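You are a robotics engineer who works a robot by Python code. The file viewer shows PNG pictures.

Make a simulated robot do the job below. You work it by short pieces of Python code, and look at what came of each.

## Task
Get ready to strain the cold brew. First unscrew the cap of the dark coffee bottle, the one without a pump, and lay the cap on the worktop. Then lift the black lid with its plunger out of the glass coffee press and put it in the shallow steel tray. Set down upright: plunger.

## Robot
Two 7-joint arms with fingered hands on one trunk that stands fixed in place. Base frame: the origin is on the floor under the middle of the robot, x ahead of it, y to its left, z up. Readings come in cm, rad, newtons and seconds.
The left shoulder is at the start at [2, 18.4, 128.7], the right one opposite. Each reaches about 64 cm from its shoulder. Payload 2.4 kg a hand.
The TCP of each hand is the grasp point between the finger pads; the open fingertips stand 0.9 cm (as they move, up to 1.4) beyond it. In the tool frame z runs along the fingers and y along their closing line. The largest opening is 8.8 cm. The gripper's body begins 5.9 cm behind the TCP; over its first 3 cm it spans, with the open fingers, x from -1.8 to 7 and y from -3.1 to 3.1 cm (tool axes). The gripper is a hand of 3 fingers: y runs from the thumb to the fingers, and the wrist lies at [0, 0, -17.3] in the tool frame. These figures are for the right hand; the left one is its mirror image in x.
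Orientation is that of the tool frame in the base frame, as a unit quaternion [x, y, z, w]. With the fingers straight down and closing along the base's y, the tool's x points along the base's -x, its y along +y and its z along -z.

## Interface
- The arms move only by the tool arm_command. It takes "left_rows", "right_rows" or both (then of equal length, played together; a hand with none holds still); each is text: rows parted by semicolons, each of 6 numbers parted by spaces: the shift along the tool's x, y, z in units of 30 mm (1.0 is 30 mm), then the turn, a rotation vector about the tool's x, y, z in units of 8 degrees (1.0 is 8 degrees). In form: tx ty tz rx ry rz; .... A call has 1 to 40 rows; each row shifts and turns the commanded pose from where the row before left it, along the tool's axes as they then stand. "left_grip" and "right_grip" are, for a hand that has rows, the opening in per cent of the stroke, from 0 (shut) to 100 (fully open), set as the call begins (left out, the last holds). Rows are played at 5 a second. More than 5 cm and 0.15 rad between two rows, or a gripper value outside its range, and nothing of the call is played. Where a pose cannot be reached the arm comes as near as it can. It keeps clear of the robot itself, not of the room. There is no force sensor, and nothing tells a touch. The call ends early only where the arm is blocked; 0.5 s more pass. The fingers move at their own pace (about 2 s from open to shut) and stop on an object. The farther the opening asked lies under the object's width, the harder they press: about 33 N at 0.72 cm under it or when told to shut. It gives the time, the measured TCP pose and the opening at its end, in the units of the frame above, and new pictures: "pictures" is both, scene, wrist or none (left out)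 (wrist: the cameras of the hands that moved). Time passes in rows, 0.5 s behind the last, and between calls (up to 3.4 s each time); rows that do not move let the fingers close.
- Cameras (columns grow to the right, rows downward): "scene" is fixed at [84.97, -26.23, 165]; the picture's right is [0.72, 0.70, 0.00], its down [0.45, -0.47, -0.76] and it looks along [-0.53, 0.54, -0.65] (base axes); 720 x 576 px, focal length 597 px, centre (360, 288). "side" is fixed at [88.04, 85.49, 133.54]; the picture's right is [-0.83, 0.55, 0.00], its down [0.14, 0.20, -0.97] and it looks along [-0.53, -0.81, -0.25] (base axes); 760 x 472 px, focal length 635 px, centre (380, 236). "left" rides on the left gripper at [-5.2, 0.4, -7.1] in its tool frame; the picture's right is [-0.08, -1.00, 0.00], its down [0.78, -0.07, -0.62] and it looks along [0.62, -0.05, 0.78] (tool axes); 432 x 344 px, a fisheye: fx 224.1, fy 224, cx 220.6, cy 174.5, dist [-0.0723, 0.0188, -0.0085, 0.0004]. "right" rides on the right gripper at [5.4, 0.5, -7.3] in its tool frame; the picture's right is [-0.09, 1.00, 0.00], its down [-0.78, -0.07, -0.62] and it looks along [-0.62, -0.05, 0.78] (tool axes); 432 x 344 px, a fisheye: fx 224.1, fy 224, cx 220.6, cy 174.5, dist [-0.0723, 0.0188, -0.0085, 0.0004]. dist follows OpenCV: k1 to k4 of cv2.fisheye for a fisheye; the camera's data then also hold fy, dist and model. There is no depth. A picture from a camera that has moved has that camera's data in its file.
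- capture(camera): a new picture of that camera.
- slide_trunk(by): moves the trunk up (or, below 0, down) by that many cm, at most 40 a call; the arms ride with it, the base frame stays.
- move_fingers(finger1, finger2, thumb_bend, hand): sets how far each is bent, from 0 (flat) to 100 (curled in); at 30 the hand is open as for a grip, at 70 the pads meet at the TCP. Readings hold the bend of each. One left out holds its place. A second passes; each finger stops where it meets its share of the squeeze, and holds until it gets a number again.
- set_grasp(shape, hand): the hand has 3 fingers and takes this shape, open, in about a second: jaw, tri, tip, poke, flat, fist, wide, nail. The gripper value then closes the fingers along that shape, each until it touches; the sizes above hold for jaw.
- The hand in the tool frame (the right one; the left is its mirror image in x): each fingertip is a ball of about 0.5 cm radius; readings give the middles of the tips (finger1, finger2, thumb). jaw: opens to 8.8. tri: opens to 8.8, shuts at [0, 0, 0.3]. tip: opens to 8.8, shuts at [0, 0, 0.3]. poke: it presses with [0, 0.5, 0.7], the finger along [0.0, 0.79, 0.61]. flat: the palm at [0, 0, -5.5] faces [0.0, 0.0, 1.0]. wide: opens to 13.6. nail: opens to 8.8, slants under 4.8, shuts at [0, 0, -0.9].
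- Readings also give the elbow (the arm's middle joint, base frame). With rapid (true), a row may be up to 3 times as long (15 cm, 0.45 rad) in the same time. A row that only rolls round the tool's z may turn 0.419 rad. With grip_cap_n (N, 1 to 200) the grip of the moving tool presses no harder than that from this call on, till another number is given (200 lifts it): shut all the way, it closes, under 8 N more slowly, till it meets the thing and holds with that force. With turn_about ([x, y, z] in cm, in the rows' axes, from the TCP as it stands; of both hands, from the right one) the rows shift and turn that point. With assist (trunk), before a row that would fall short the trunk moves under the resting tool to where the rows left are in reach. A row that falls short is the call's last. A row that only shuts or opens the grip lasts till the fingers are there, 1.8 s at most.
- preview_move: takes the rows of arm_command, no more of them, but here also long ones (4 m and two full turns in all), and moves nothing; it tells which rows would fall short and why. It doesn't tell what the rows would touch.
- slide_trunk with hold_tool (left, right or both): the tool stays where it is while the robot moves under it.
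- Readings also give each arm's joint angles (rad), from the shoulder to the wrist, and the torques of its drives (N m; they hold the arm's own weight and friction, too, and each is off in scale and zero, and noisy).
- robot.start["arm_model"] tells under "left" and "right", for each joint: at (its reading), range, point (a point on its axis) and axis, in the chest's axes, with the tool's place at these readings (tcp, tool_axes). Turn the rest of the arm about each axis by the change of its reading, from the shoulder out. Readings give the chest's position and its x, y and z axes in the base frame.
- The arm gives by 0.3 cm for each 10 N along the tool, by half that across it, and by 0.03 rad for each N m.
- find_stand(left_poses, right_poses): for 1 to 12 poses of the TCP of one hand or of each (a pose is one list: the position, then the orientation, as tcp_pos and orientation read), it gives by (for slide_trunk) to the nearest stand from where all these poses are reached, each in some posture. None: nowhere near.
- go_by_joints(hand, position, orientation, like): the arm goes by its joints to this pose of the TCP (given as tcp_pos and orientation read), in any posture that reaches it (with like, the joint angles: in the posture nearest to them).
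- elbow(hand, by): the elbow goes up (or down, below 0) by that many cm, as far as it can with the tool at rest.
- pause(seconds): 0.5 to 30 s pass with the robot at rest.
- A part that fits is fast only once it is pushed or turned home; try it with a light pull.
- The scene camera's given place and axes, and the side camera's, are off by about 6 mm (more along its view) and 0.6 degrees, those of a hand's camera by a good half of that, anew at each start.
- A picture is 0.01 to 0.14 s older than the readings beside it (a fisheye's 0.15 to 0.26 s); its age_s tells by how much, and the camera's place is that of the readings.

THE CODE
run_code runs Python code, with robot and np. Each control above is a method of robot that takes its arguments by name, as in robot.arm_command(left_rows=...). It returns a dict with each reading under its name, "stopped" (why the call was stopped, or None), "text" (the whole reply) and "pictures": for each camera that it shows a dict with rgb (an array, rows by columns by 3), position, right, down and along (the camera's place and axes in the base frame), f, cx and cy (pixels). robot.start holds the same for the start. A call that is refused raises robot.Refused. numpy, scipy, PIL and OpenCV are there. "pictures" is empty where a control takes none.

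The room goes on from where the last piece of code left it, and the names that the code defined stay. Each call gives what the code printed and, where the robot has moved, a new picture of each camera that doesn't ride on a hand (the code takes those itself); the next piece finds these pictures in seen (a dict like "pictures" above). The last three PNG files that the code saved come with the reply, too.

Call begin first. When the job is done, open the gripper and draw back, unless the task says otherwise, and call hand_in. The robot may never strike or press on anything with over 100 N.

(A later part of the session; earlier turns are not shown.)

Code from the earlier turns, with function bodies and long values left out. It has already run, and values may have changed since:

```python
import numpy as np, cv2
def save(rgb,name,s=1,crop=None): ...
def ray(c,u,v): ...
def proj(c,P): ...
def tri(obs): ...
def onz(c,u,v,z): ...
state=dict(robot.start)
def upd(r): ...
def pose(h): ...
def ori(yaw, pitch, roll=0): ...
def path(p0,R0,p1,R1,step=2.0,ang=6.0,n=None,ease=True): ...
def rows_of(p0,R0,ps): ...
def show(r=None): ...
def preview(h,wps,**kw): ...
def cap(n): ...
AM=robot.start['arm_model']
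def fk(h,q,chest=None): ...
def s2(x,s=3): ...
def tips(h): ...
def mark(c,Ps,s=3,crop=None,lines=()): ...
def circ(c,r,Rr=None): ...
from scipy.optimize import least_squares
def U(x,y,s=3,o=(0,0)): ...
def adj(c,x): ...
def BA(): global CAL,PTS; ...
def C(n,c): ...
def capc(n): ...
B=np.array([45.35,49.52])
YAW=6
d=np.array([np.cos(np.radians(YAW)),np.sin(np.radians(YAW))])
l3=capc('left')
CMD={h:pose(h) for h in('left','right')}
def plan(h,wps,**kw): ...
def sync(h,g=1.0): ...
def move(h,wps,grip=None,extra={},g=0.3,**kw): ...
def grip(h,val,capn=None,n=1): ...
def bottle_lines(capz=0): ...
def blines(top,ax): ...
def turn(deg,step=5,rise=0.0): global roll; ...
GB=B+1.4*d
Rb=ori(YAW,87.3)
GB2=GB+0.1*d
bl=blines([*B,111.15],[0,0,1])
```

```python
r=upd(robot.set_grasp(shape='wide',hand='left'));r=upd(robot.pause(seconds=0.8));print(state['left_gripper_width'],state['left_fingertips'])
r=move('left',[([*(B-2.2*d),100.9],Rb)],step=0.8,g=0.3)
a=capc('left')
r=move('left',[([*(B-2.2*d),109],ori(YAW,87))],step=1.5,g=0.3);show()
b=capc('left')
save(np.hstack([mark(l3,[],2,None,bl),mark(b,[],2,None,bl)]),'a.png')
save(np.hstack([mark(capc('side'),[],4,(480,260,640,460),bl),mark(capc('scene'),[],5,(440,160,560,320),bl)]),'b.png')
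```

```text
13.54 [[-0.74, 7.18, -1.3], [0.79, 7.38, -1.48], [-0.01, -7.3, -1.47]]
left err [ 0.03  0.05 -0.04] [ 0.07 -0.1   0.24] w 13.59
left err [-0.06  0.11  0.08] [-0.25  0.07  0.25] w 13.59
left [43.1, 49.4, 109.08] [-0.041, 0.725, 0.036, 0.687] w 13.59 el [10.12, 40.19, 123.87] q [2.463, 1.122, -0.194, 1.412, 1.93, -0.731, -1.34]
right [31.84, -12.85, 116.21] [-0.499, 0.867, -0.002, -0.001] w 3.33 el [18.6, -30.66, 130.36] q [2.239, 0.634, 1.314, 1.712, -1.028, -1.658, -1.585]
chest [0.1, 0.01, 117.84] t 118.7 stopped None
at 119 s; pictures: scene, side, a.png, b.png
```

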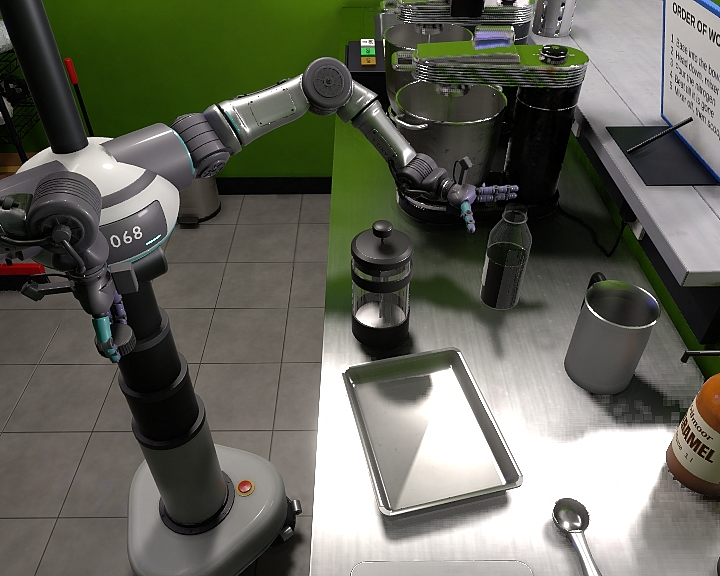

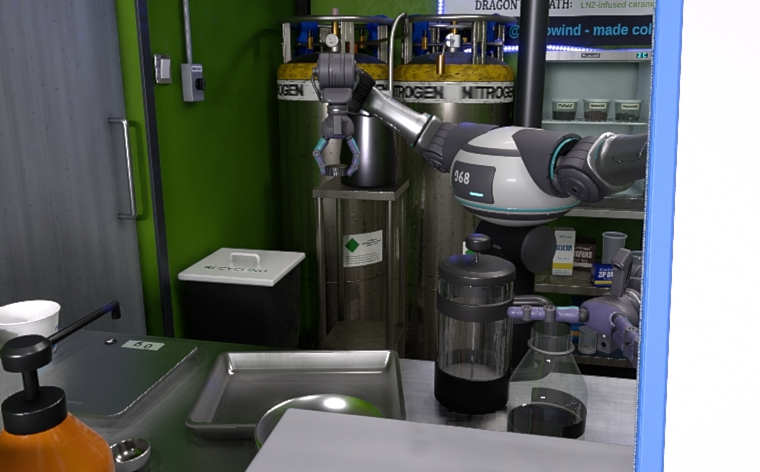

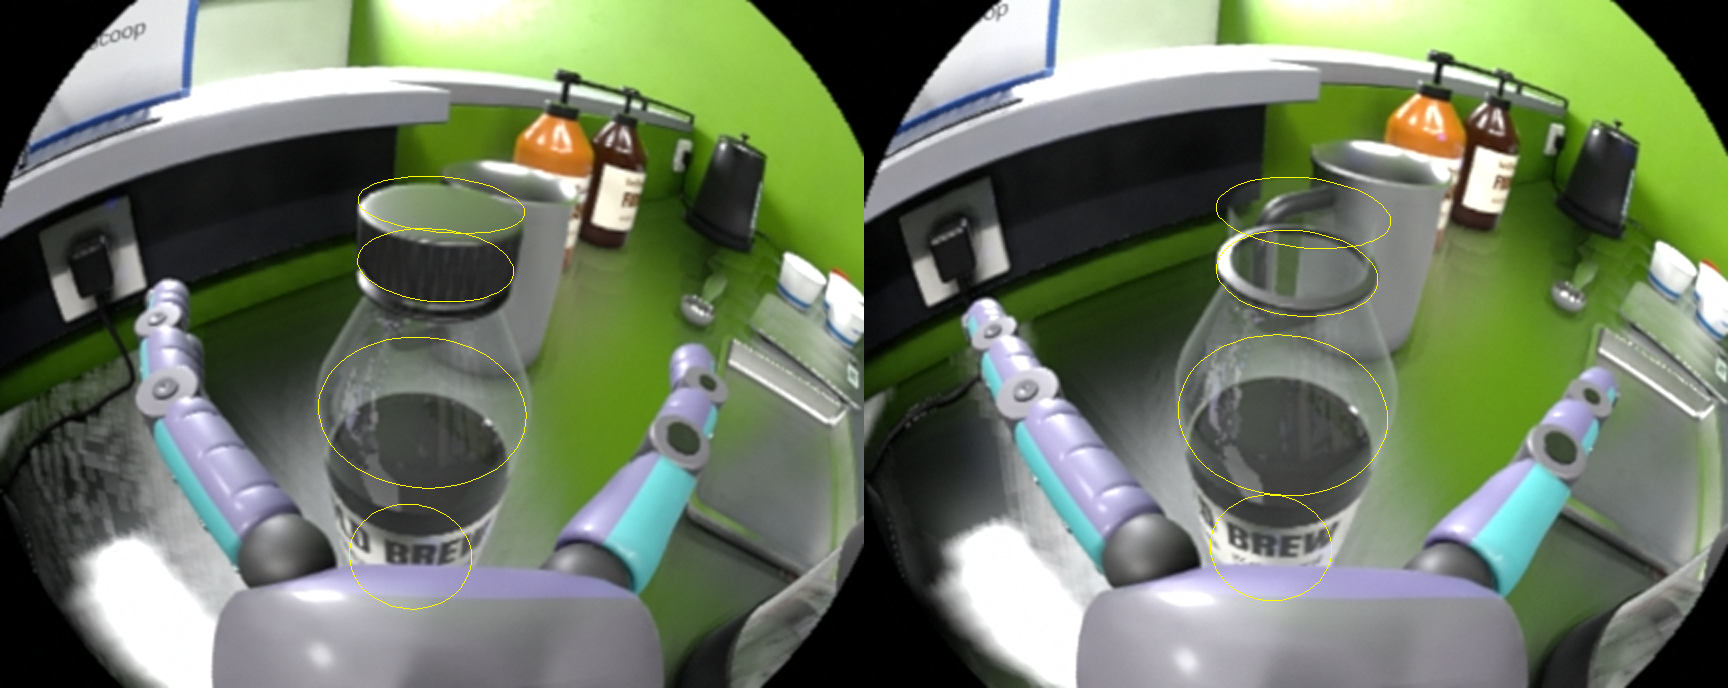

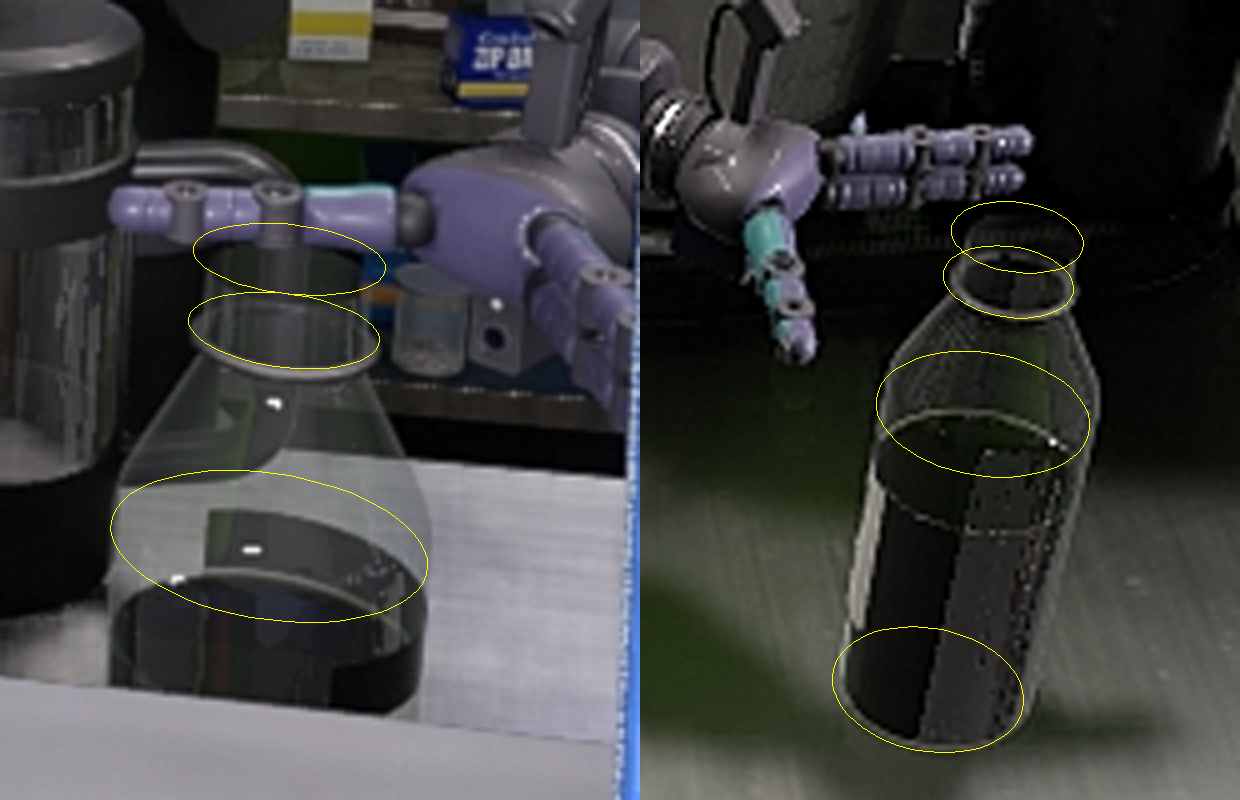

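```python
r=upd(robot.slide_trunk(by=15))
for h in CMD: CMD[h]=(CMD[h][0]+[0,0,15],CMD[h][1]); print(h,CMD[h][0]-pose(h)[0])
def ik(h,p,Rr,q0,chest=None,w=0.02,qref=None):
    rg=np.array(AM[h]['range']);q0=np.clip(q0,rg[:,0]+1e-3,rg[:,1]-1e-3);qref=q0 if qref is None else qref
    def f(q):
        t,Q,_=fk(h,q,chest);return np.concatenate([t-p,20*(Q*Rr.inv()).as_rotvec(),w*(q-qref)])
    s=least_squares(f,q0,bounds=(rg[:,0],rg[:,1]));return s.x,np.linalg.norm(s.fun[:6])
def simpath(h,wps,q=None,chest=None,start=None):
    p,Rr=CMD[h] if start is None else start;q=np.array(state[h+'_joint angles']) if q is None else q
    for P,Q in wps:
        worst=0
        for a,b in path(p,Rr,P,Q,step=3,ang=10,ease=False):
            q,e=ik(h,a,b,q,chest);worst=max(worst,e)
        p,Rr=np.array(P,float),Q
        print(h,np.round(P,1),q.round(2),'err',round(worst,2),'elbow',fk(h,q,chest)[2][3].round(1))
    return q
for rr in (-90,0,90):
    print('right roll',rr);simpath('right',[([31,-4,124],ori(90,90,rr))])
for rl in (-90,0,90):
    print('left roll',rl);simpath('left',[([40,28,126],ori(-25,85,rl/3)),([31,5,124],ori(-90,90,rl))])
```

```text
left [-0.01656372  0.09302617  0.094     ]
right [ 0.109  0.091 -0.212]
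right roll -90
right [ 31  -4 124] [ 1.77  0.93  0.95  1.94 -2.59  0.73 -2.32] err 1.75 elbow [ 18.1 -36.3 134.2]
right roll 0
right [ 31  -4 124] [ 0.84  0.94  2.14  1.94 -0.5  -0.72 -3.  ] err 0.0 elbow [ 14.8 -36.5 123. ]
right roll 90
right [ 31  -4 124] [ 1.26  1.02  1.61  1.94 -0.03 -0.64 -1.83] err 0.0 elbow [ 16.2 -37.4 128. ]
left roll -90
left [ 40  28 126] [ 2.76  1.   -0.27  2.05  1.78 -0.73 -1.  ] err 0.0 elbow [  9.   38.9 143.1]
left [ 31   5 124] [ 2.18  0.47  0.21  1.94  1.18 -1.23  0.37] err 0.0 elbow [ 21.2  28.8 142.8]
left roll 0
left [ 40  28 126] [ 2.72  0.92 -0.29  2.05  1.81 -0.82 -1.5 ] err 0.0 elbow [ 10.   37.9 144.3]
left [ 31   5 124] [ 2.17  0.5   0.24  1.94  1.15 -1.19 -1.19] err 0.0 elbow [ 21.   29.4 142.5]
left roll 90
left [ 40  28 126] [ 2.69  0.84 -0.32  2.05  1.84 -0.9  -1.99] err 0.0 elbow [ 11.1  36.8 145.3]
left [ 31   5 124] [ 2.17  0.5   0.24  1.94  1.15 -1.19 -2.76] err 0.0 elbow [ 21.   29.4 142.5]
at 121 s; pictures: scene, side
```

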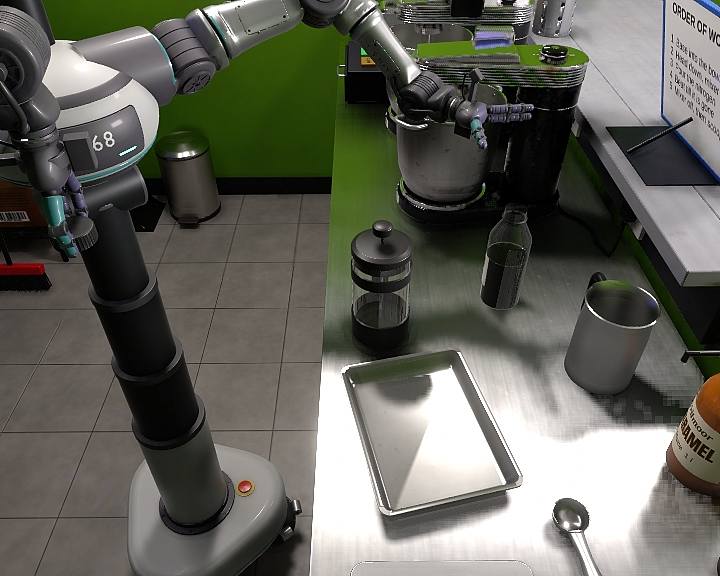

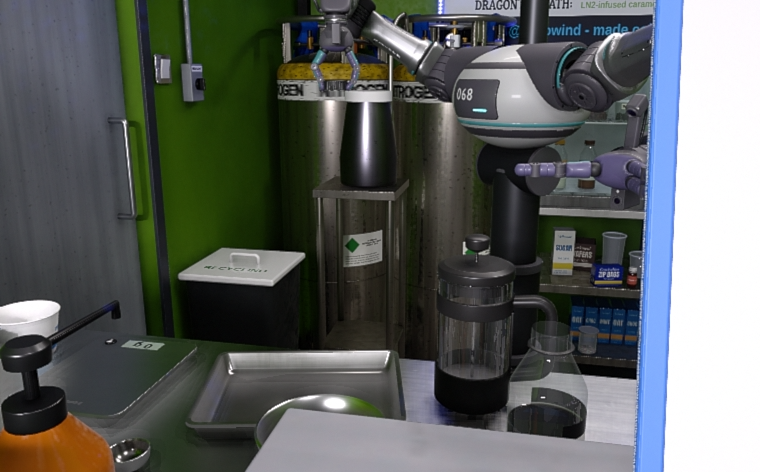

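```python
RH=ori(90,90,90);LH=ori(-90,90,-10)
preview('right',[([31,-4,125],RH)])
r=move('right',[([31,-4,125],RH)],step=1.5,ang=6);show()
preview('left',[([40,28,127],ori(-25,85,0)),([31,5,125],LH)])
r=upd(robot.set_grasp(shape='jaw',hand='left'))
r=move('left',[([40,28,127],ori(-25,85,0)),([31,4,125],LH)],step=2,ang=7);show()
a=capc('left');b=capc('right')
save(np.hstack([mark(a,tips('right'),2),mark(b,tips('left'),2)]),'a.png')
```

```text
20 every row is in reach
right fingertips at the last pose, as now bent (base frame): [[30.1, -3.7, 127.0], [31.7, -3.7, 127.1], [30.9, -3.8, 122.6]]
right err [-0.2  -0.02  0.13] [-0.   -0.16  0.32] w 3.32
left [43.26, 49.29, 124.06] [-0.04, 0.724, 0.035, 0.687] w 13.59 el [10.49, 40.49, 139.22] q [2.471, 1.101, -0.216, 1.419, 1.944, -0.74, -1.332]
right [30.8, -4.02, 125.13] [-0.003, 0.707, 0.707, -0.001] w 3.32 el [16.31, -37.53, 129.34] q [1.326, 1.026, 1.562, 1.958, 0.005, -0.642, -1.831]
chest [0.08, 0.01, 132.54] t 125.3 stopped None
28 every row is in reach
left fingertips at the last pose, as now bent (base frame): [[38.3, 6.4, 124.5], [38.0, 6.4, 122.9], [23.8, 6.5, 126.3]]
left err [-0.1  -0.04 -0.07] [-0.1   0.1   0.12] w 8.69
left [30.9, 3.96, 124.93] [-0.453, -0.542, 0.542, -0.455] w 8.69 el [20.77, 29.79, 143.2] q [2.196, 0.515, 0.291, 1.962, 1.162, -1.141, -0.995]
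right [30.8, -4.04, 125.13] [-0.003, 0.707, 0.707, -0.001] w 3.32 el [16.31, -37.53, 129.34] q [1.328, 1.025, 1.56, 1.958, 0.005, -0.644, -1.829]
chest [0.08, -0.0, 132.54] t 132.3 stopped None
at 132 s; pictures: scene, side, a.png
```

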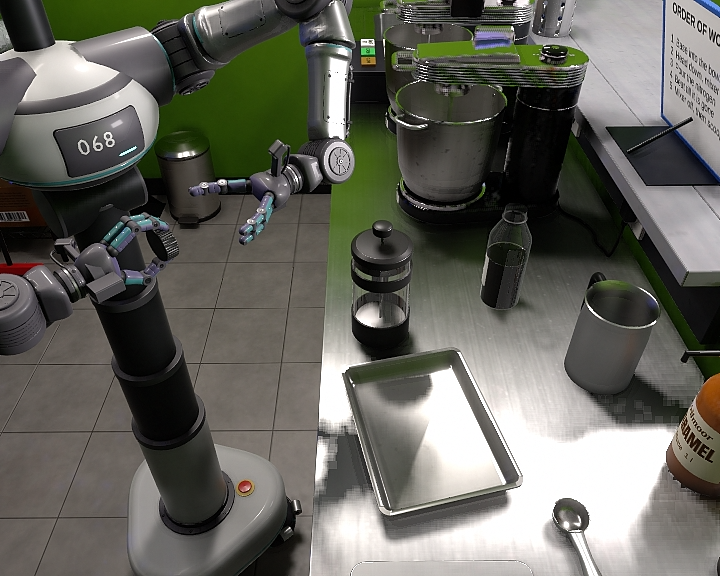

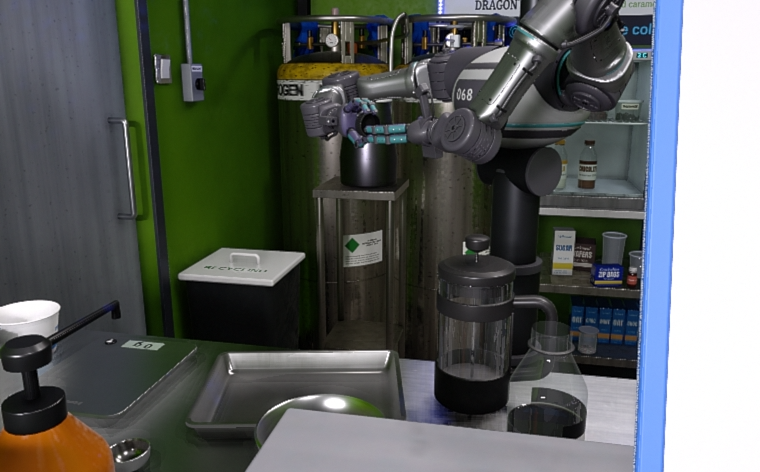

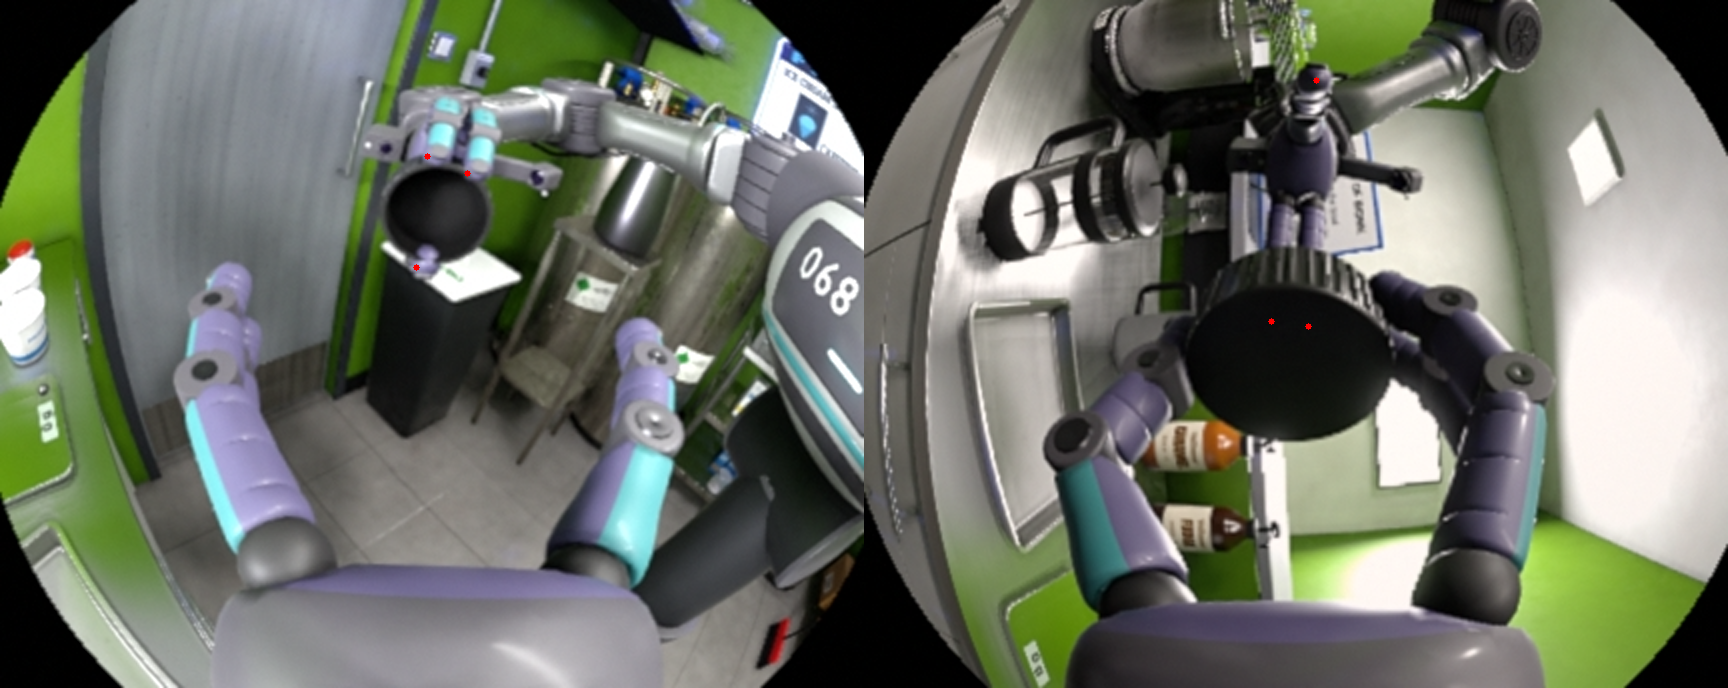

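```python
r=move('left',[([30.85,-0.5,125.1],LH)],step=1,grip=75)
grip('left',75)
a=capc('left');b=capc('right');s1=capc('scene')
pr,Rr=pose('right')
cl=[circ(pr+Rr.apply([0,0,z]),2.1,Rr) for z in (-0.75,1.0)]
save(np.hstack([mark(a,tips('right'),4,(120,60,320,240),cl),mark(b,tips('left'),4,(120,60,320,240),cl)]),'a.png')
save(mark(s1,np.vstack([tips('left'),tips('right')]),7,(90,170,260,300),cl),'b.png');show()
```

```text
left err [-0.02 -0.02 -0.01] [-0.1   0.1   0.12] w 6.54
left w 6.55 [40.0, 40.0, 41.0] [[-0.82, 3.7, 0.44], [0.79, 3.87, 0.32], [-0.01, -3.89, 0.3]] [30.84, -0.51, 125.09] None
left [30.84, -0.51, 125.09] [-0.453, -0.542, 0.542, -0.455] w 6.55 el [21.85, 27.28, 142.53] q [2.142, 0.429, 0.424, 1.972, 1.292, -1.042, -1.054]
right [30.8, -4.04, 125.12] [-0.003, 0.707, 0.707, -0.001] w 3.32 el [16.31, -37.53, 129.34] q [1.328, 1.025, 1.56, 1.958, 0.005, -0.644, -1.829]
chest [0.09, -0.01, 132.54] t 134.4 stopped None
at 134 s; pictures: scene, side, a.png, b.png
```

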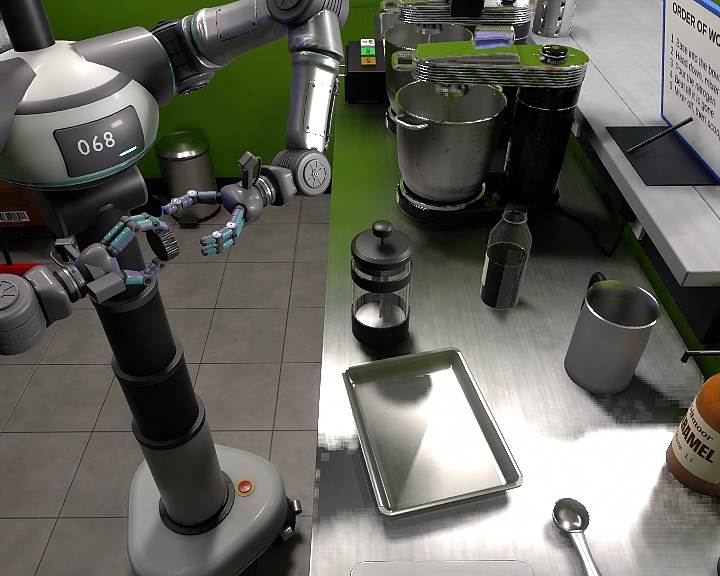

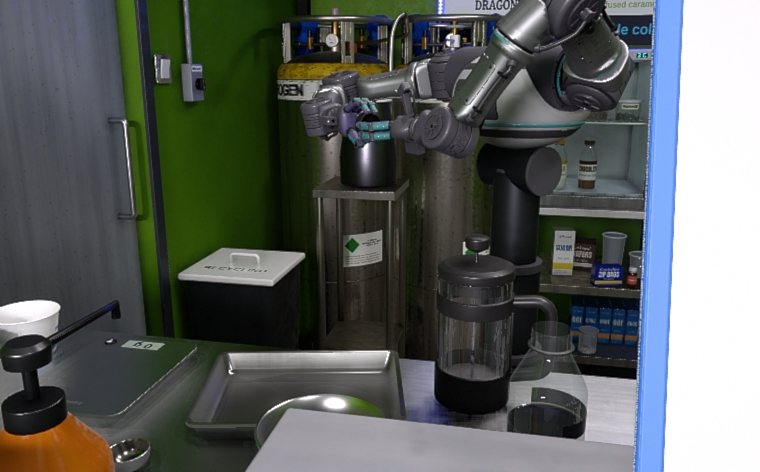

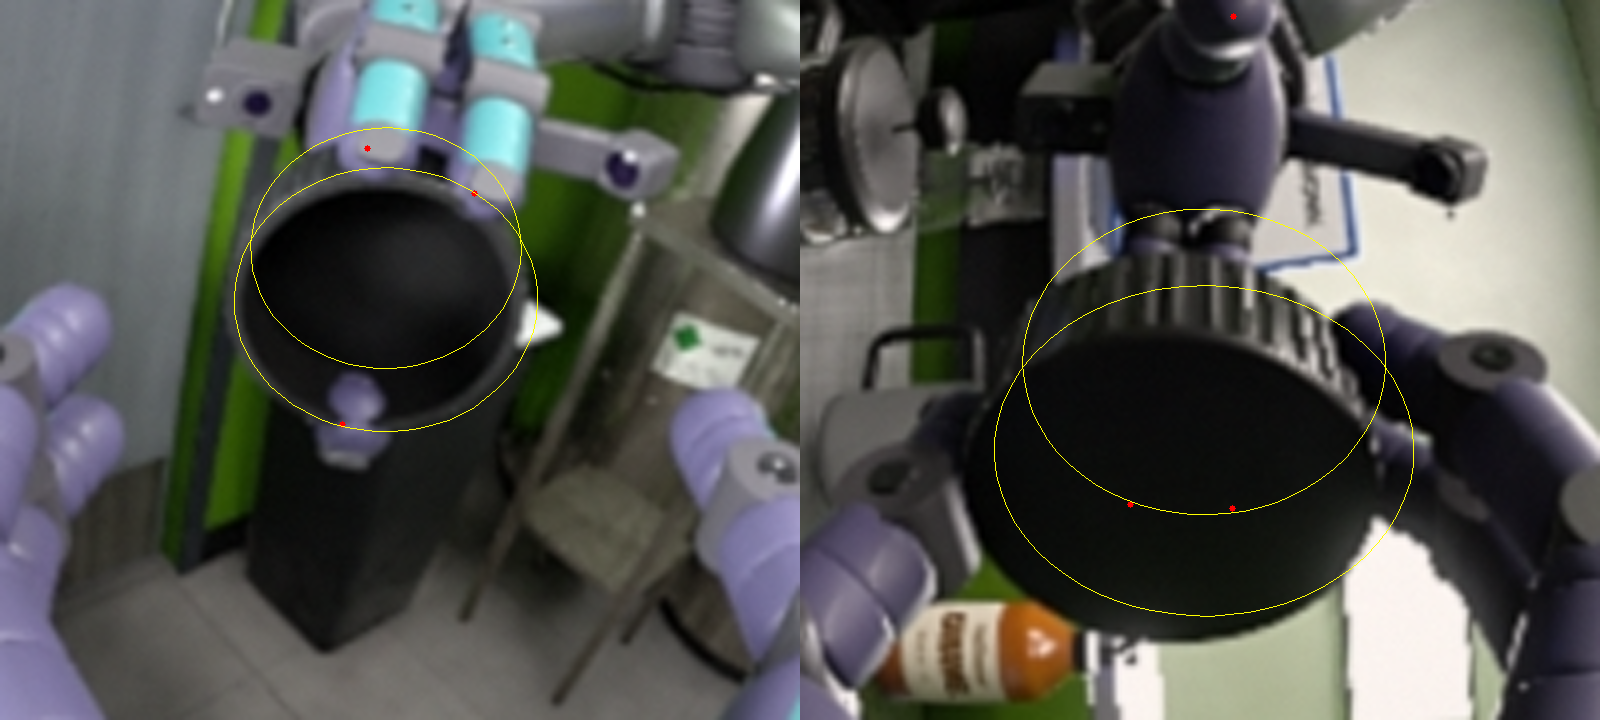

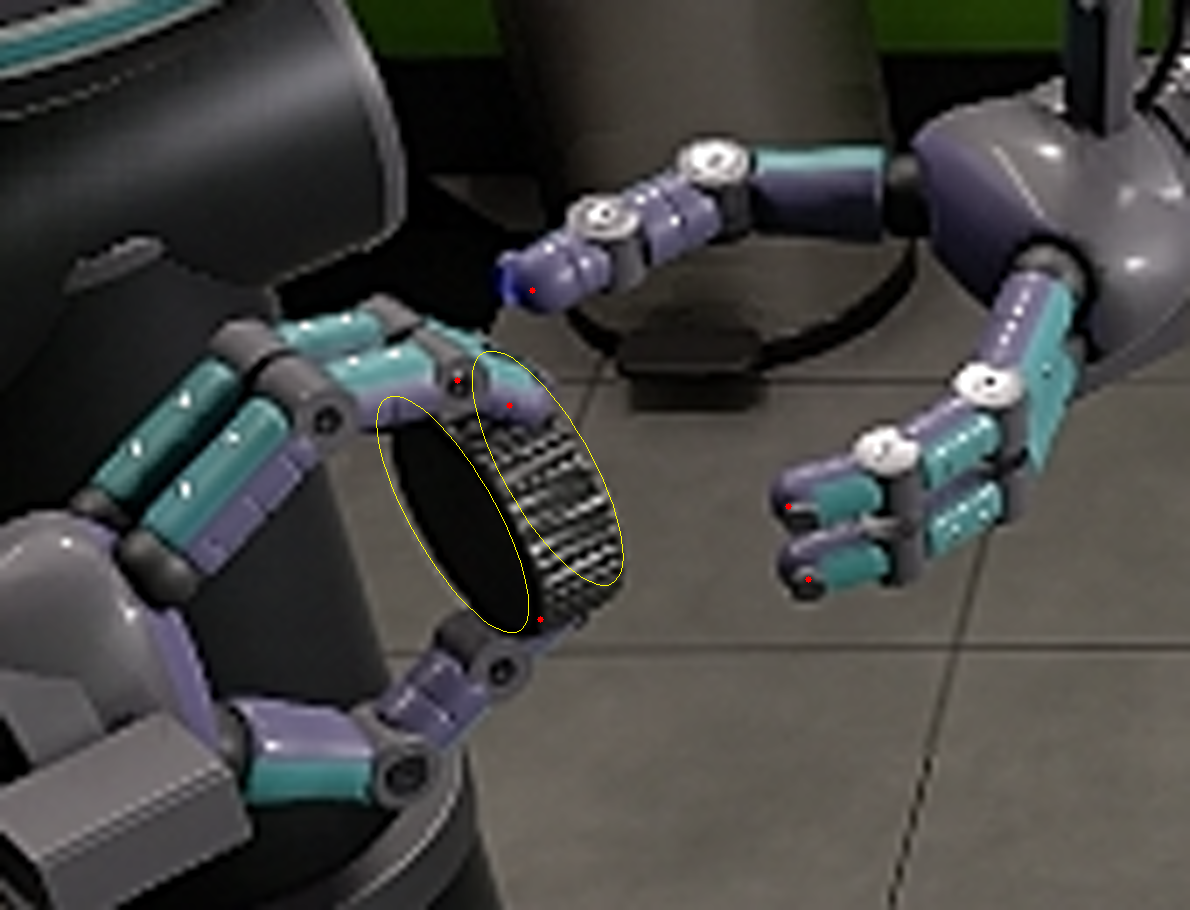

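```python
r=move('left',[([30.87,-3.62,125.0],LH)],step=0.7)
a=capc('left');s1=capc('scene')
grip('left',0,n=3);r=upd(robot.pause(seconds=0.8))
print(state['left_gripper_width'],state['left_fingertips'],state['right_gripper_width'],state['right_fingertips'],state['left_joint torques'],state['right_joint torques'])
b=capc('left');s2_=capc('scene');c=capc('right')
save(np.hstack([mark(a,[],2.5,(90,60,350,280)),mark(b,[],2.5,(90,60,350,280)),mark(c,[],2.5,(90,60,350,280))]),'a.png')
save(np.hstack([mark(s1,[],6,(100,185,230,295)),mark(s2_,[],6,(100,185,230,295))]),'b.png');show()
```

```text
left err [ 0.01 -0.12  0.03] [-0.1   0.1   0.12] w 6.55
left w 3.37 [53.0, 52.0, 57.0] [[-0.83, 2.35, 0.3], [0.77, 2.57, 0.34], [-0.01, -1.9, 0.13]] [30.85, -3.66, 125.02] None
3.37 [[-0.83, 2.35, 0.3], [0.77, 2.57, 0.34], [-0.01, -1.9, 0.13]] 3.32 [[0.79, 1.73, 0.28], [-0.74, 1.93, 0.34], [-0.02, -2.65, 0.21]] [5.88, 0.09, 0.73, -1.31, 0.23, 0.07, -0.05] [7.75, 1.51, 2.33, 1.23, 0.21, -0.3, 0.0]
left [30.86, -3.66, 125.02] [-0.453, -0.542, 0.542, -0.455] w 3.37 el [22.88, 25.37, 142.26] q [2.096, 0.339, 0.499, 1.946, 1.4, -1.002, -1.108]
right [30.98, -4.02, 125.09] [-0.003, 0.708, 0.706, -0.001] w 3.32 el [16.03, -37.38, 128.61] q [1.278, 1.021, 1.611, 1.953, -0.038, -0.644, -1.803]
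chest [0.05, -0.07, 132.96] t 139.8 stopped None
at 140 s; pictures: scene, side, a.png, b.png
```

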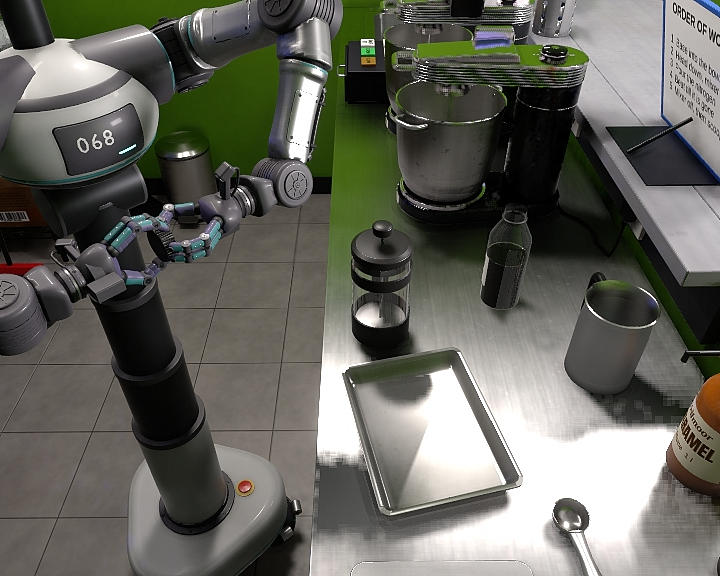

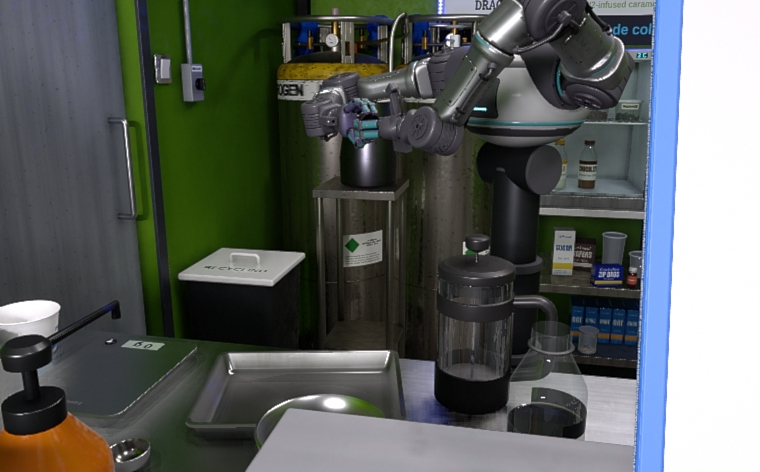

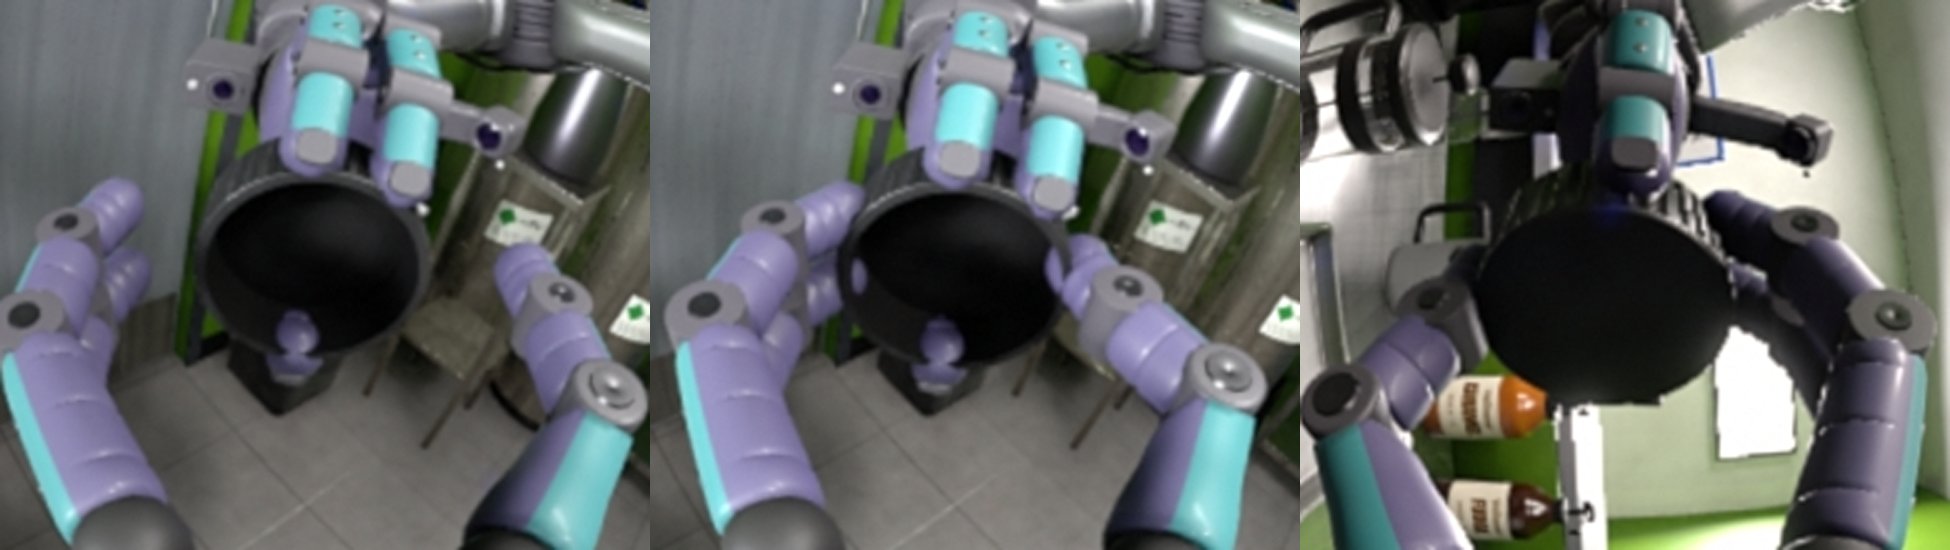

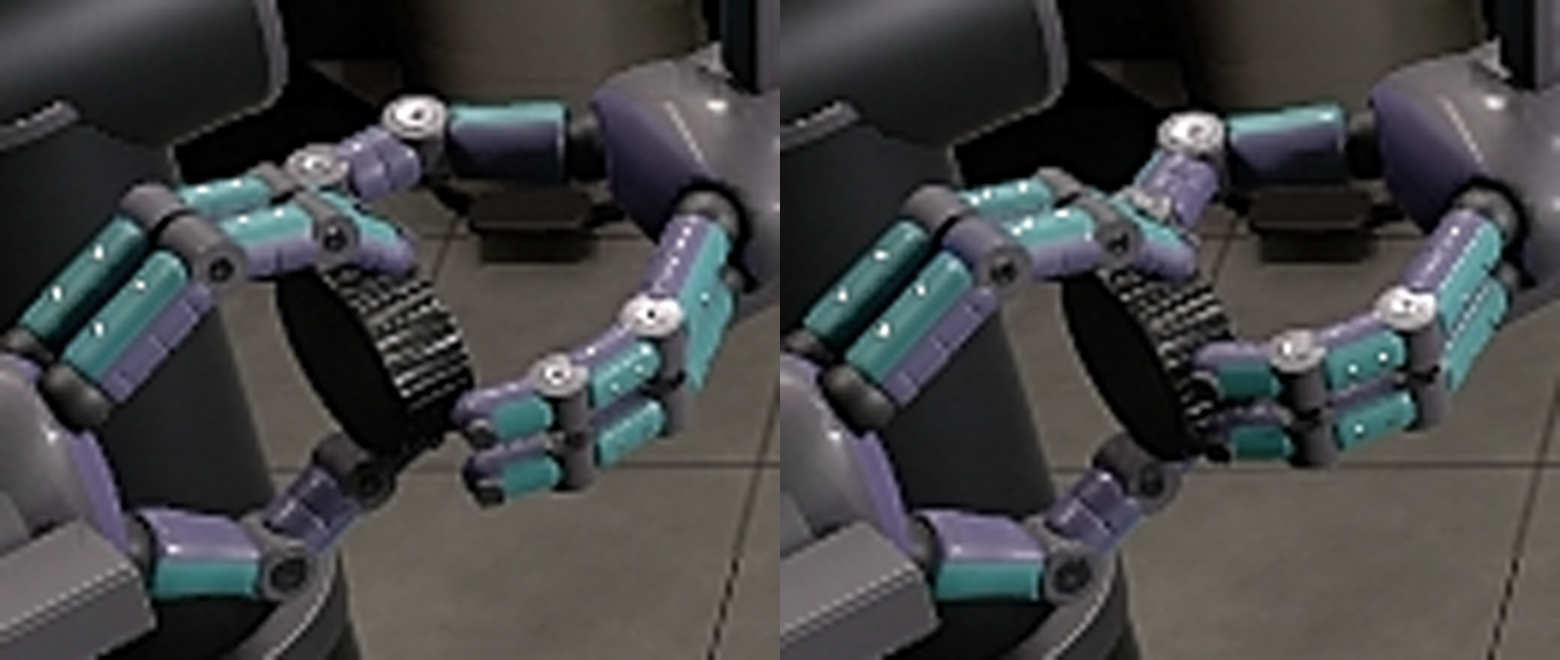

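```python
grip('right',48,n=2);print(state['left_gripper_width'],state['left_fingertips'])
a=capc('left')
if state['left_gripper_width']>3.0:
    grip('right',80,n=2);print(state['left_gripper_width'],state['left_fingertips'])
    r=move('right',[([31,-11,125],RH)],step=1.2)
b=capc('left');s1=capc('scene');c=capc('right')
pl,Rl=pose('left')
cl=[circ(pl+Rl.apply([0,0.2,z]),2.1,Rl) for z in (-0.6,1.15)]
save(np.hstack([mark(a,[],2.5,(90,60,350,280)),mark(b,[],2.5,(90,60,350,280),cl),mark(c,tips('left'),2.5,(90,20,350,240),cl)]),'a.png')
save(mark(s1,tips('left'),8,(110,185,250,295),cl),'b.png');show()
```

```text
right w 4.27 [52.0, 52.0, 50.0] [[0.75, 2.42, 0.28], [-0.79, 2.6, 0.25], [-0.05, -2.95, 0.26]] [30.95, -4.06, 125.11] None
3.37 [[-0.83, 2.35, 0.3], [0.8, 2.61, 0.27], [-0.01, -1.9, 0.13]]
right w 6.9 [38.0, 38.0, 39.0] [[0.79, 3.92, 0.32], [-0.8, 3.98, 0.42], [-0.01, -4.14, 0.32]] [30.96, -4.05, 125.11] None
3.37 [[-0.83, 2.35, 0.3], [0.8, 2.61, 0.27], [-0.01, -1.9, 0.13]]
right err [-0.12 -0.1   0.02] [ 0.   -0.08 -0.08] w 6.9
left [30.88, -3.62, 125.0] [-0.453, -0.542, 0.542, -0.455] w 3.37 el [22.88, 25.37, 142.26] q [2.094, 0.339, 0.497, 1.944, 1.398, -1.002, -1.108]
right [30.88, -11.1, 125.02] [0.0, 0.707, 0.707, 0.001] w 6.9 el [12.61, -39.87, 129.82] q [1.276, 1.206, 1.609, 1.873, -0.017, -0.902, -1.82]
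chest [0.05, -0.07, 132.96] t 145.3 stopped None
at 145 s; pictures: scene, side, a.png, b.png
```

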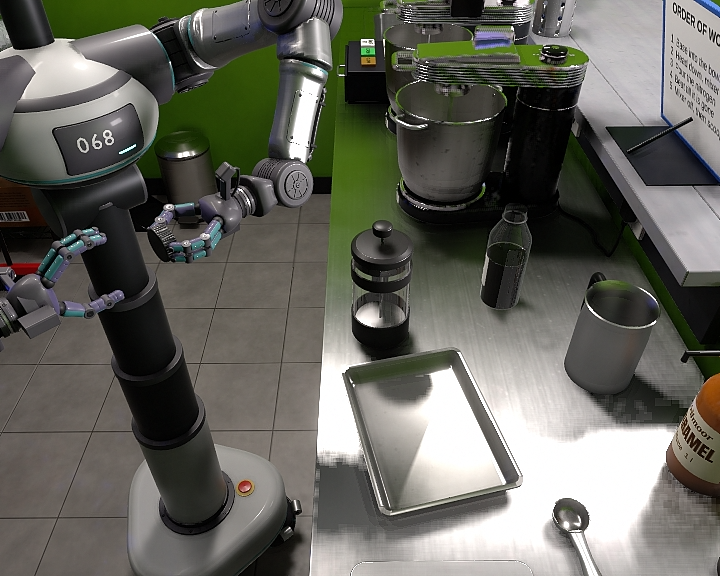

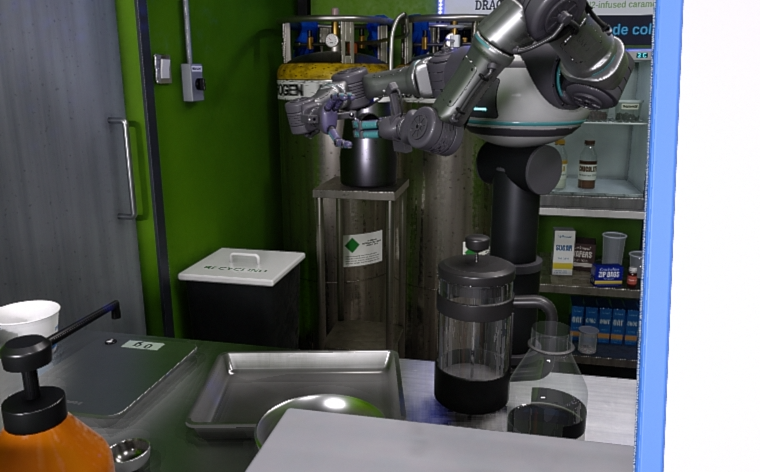

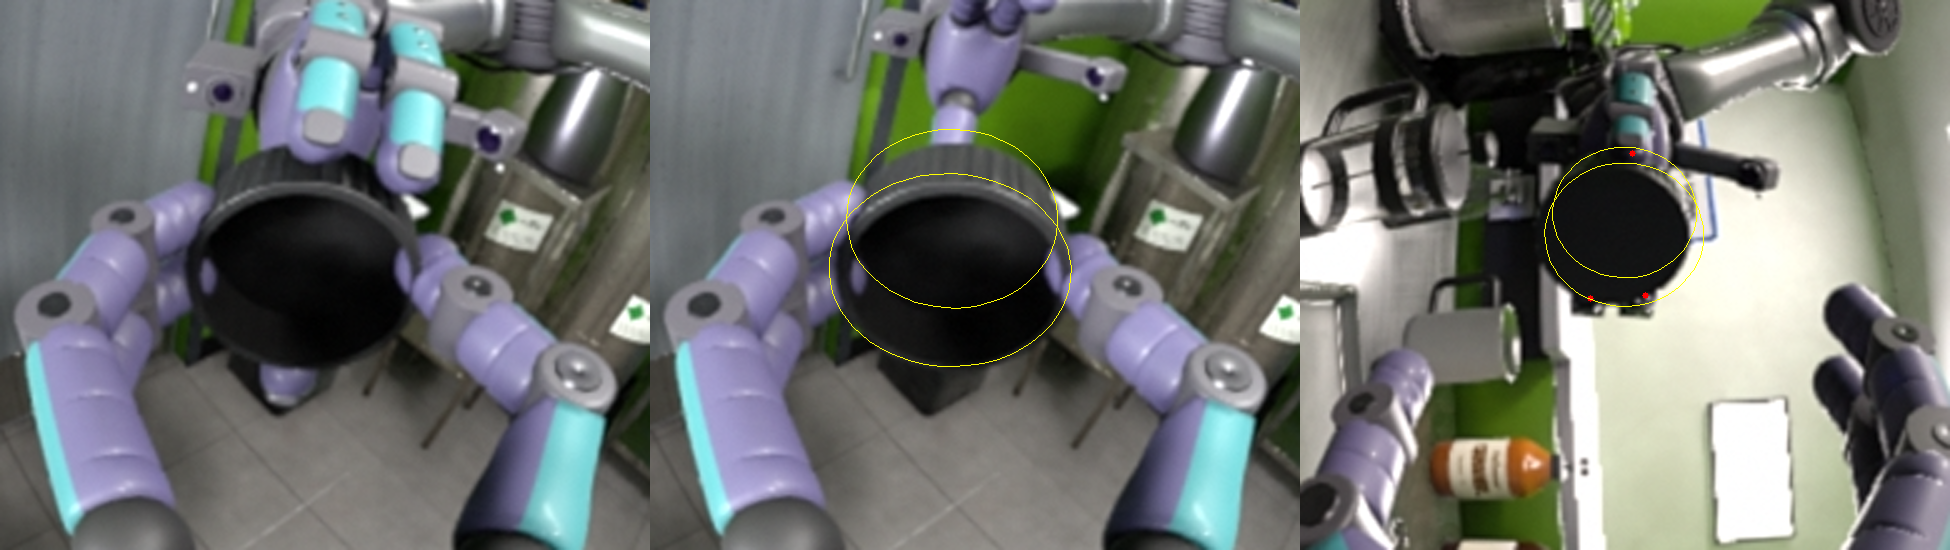

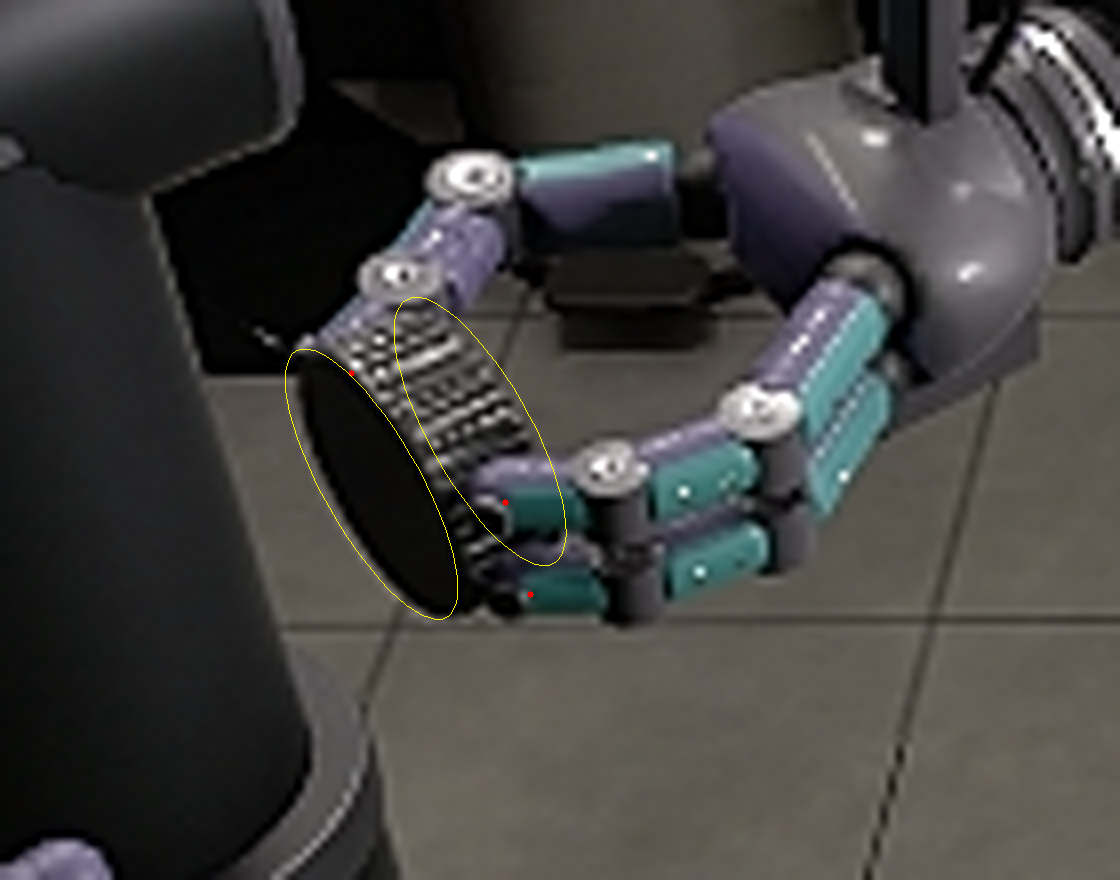

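```python
CP=np.array([34.0,45.0]);RC=ori(-30,0)
wps=[([32,8,126],ori(-80,75,-5)),([34,27,124],ori(-50,30)),([*CP,121],RC)]
q=simpath('left',wps)
simpath('left',[([*CP,92.4],RC)],q=q,chest=np.array([0,0,119]),start=(np.array([*CP,107]),RC))
preview('left',wps)
r=move('left',wps,step=2,ang=7);show()
```

```text
left [ 32   8 126] [ 2.5   0.51  0.07  2.08  1.17 -0.96 -0.97] err 0.0 elbow [ 16.7  29.9 148.1]
left [ 34  27 124] [ 2.67  0.14 -0.55  1.9   0.88 -0.9  -0.46] err 0.0 elbow [ 14.7  23.1 152.9]
left [ 34.  45. 121.] [ 2.15  0.31 -0.9   1.1   0.62 -1.22  0.03] err 0.0 elbow [ 21.4  27.5 143.8]
left [34.  45.  92.4] [ 1.78  0.41 -0.68  1.03  0.76 -0.93 -0.01] err 0.0 elbow [ 23.2  29.5 121.4]
32 every row is in reach
left fingertips at the last pose, as now bent (base frame): [[36.0, 46.7, 120.7], [34.7, 47.7, 120.7], [33.2, 43.4, 120.9]]
left err [-0.01  0.06  0.12] [ 0.36  0.02 -0.13] w 3.38
left [33.99, 45.06, 121.12] [0.26, 0.966, 0.003, -0.001] w 3.38 el [20.79, 27.84, 143.73] q [2.185, 0.316, -0.862, 1.094, 0.56, -1.218, 0.059]
right [30.91, -11.1, 124.99] [0.0, 0.707, 0.707, 0.001] w 6.9 el [12.43, -40.29, 129.46] q [1.283, 1.208, 1.611, 1.874, -0.019, -0.902, -1.812]
chest [0.12, 0.1, 132.49] t 152.0 stopped None
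at 152 s; pictures: scene, side
```

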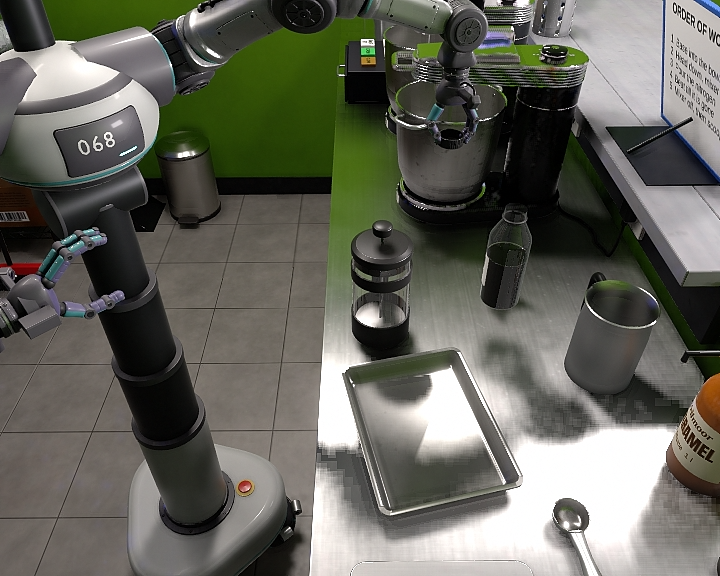

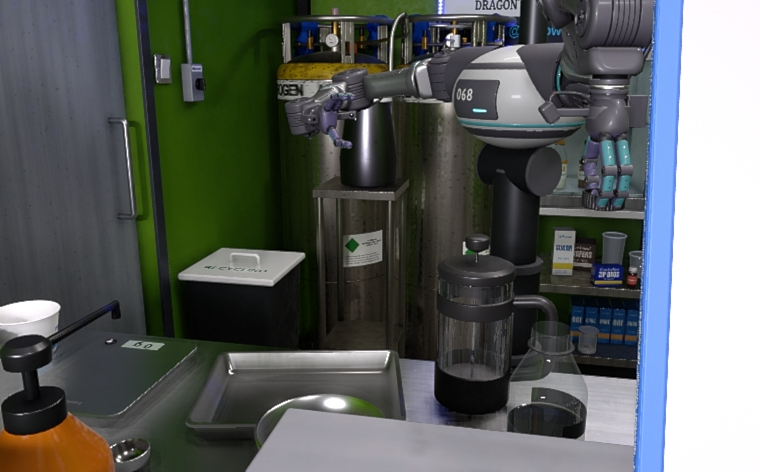

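```python
def trunk(by):
    r=upd(robot.slide_trunk(by=by))
    for h in CMD: CMD[h]=(CMD[h][0]+[0,0,by],CMD[h][1]); print(h,(CMD[h][0]-pose(h)[0]).round(2),r['stopped'])
CP=np.array([33.3,45.6])
r=move('left',[([*CP,118],RC)],step=1.5)
trunk(-11.5)
r=move('left',[([*CP,100],RC)],step=1.5);show()
r=move('left',[([*CP,94],RC)],step=1.2);show();print(state['left_joint torques'])
save(mark(capc('scene'),tips('left'),5,(350,160,550,330),[circ([*CP,91.3],2.1)]),'a.png')
save(mark(capc('left'),[],2,None,[circ([*CP,91.3],2.1)]),'b.png')
```

```text
left err [0.06 0.01 0.08] [-0.16  0.28 -0.38] w 3.38
left [-0.1  -0.13 -0.12] None
right [ 0.09 -0.01 -0.05] None
left err [ 0.05 -0.02  0.15] [-0.08  0.14 -0.13] w 3.34
left [33.35, 45.58, 100.15] [0.26, 0.966, -0.001, -0.001] w 3.34 el [22.34, 29.55, 128.06] q [1.972, 0.398, -0.74, 1.124, 0.653, -0.993, -0.014]
right [30.88, -11.02, 113.51] [0.0, 0.707, 0.707, 0.001] w 6.9 el [12.51, -40.23, 118.27] q [1.283, 1.208, 1.606, 1.873, -0.016, -0.904, -1.817]
chest [0.07, 0.04, 121.27] t 157.1 stopped None
left err [ 0.08 -0.02  0.06] [-0.08  0.14 -0.27] w 3.34
left [33.38, 45.58, 94.06] [0.261, 0.965, -0.001, -0.001] w 3.34 el [22.84, 30.34, 123.55] q [1.78, 0.457, -0.627, 1.016, 0.689, -0.904, -0.007]
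right [30.88, -11.02, 113.51] [0.0, 0.707, 0.707, 0.001] w 6.9 el [12.51, -40.23, 118.27] q [1.283, 1.208, 1.606, 1.873, -0.016, -0.904, -1.817]
chest [0.06, 0.04, 121.27] t 158.9 stopped None
[6.45, -0.7, -1.38, -1.47, 0.02, 0.01, -0.01]
at 159 s; pictures: scene, side, a.png, b.png
```

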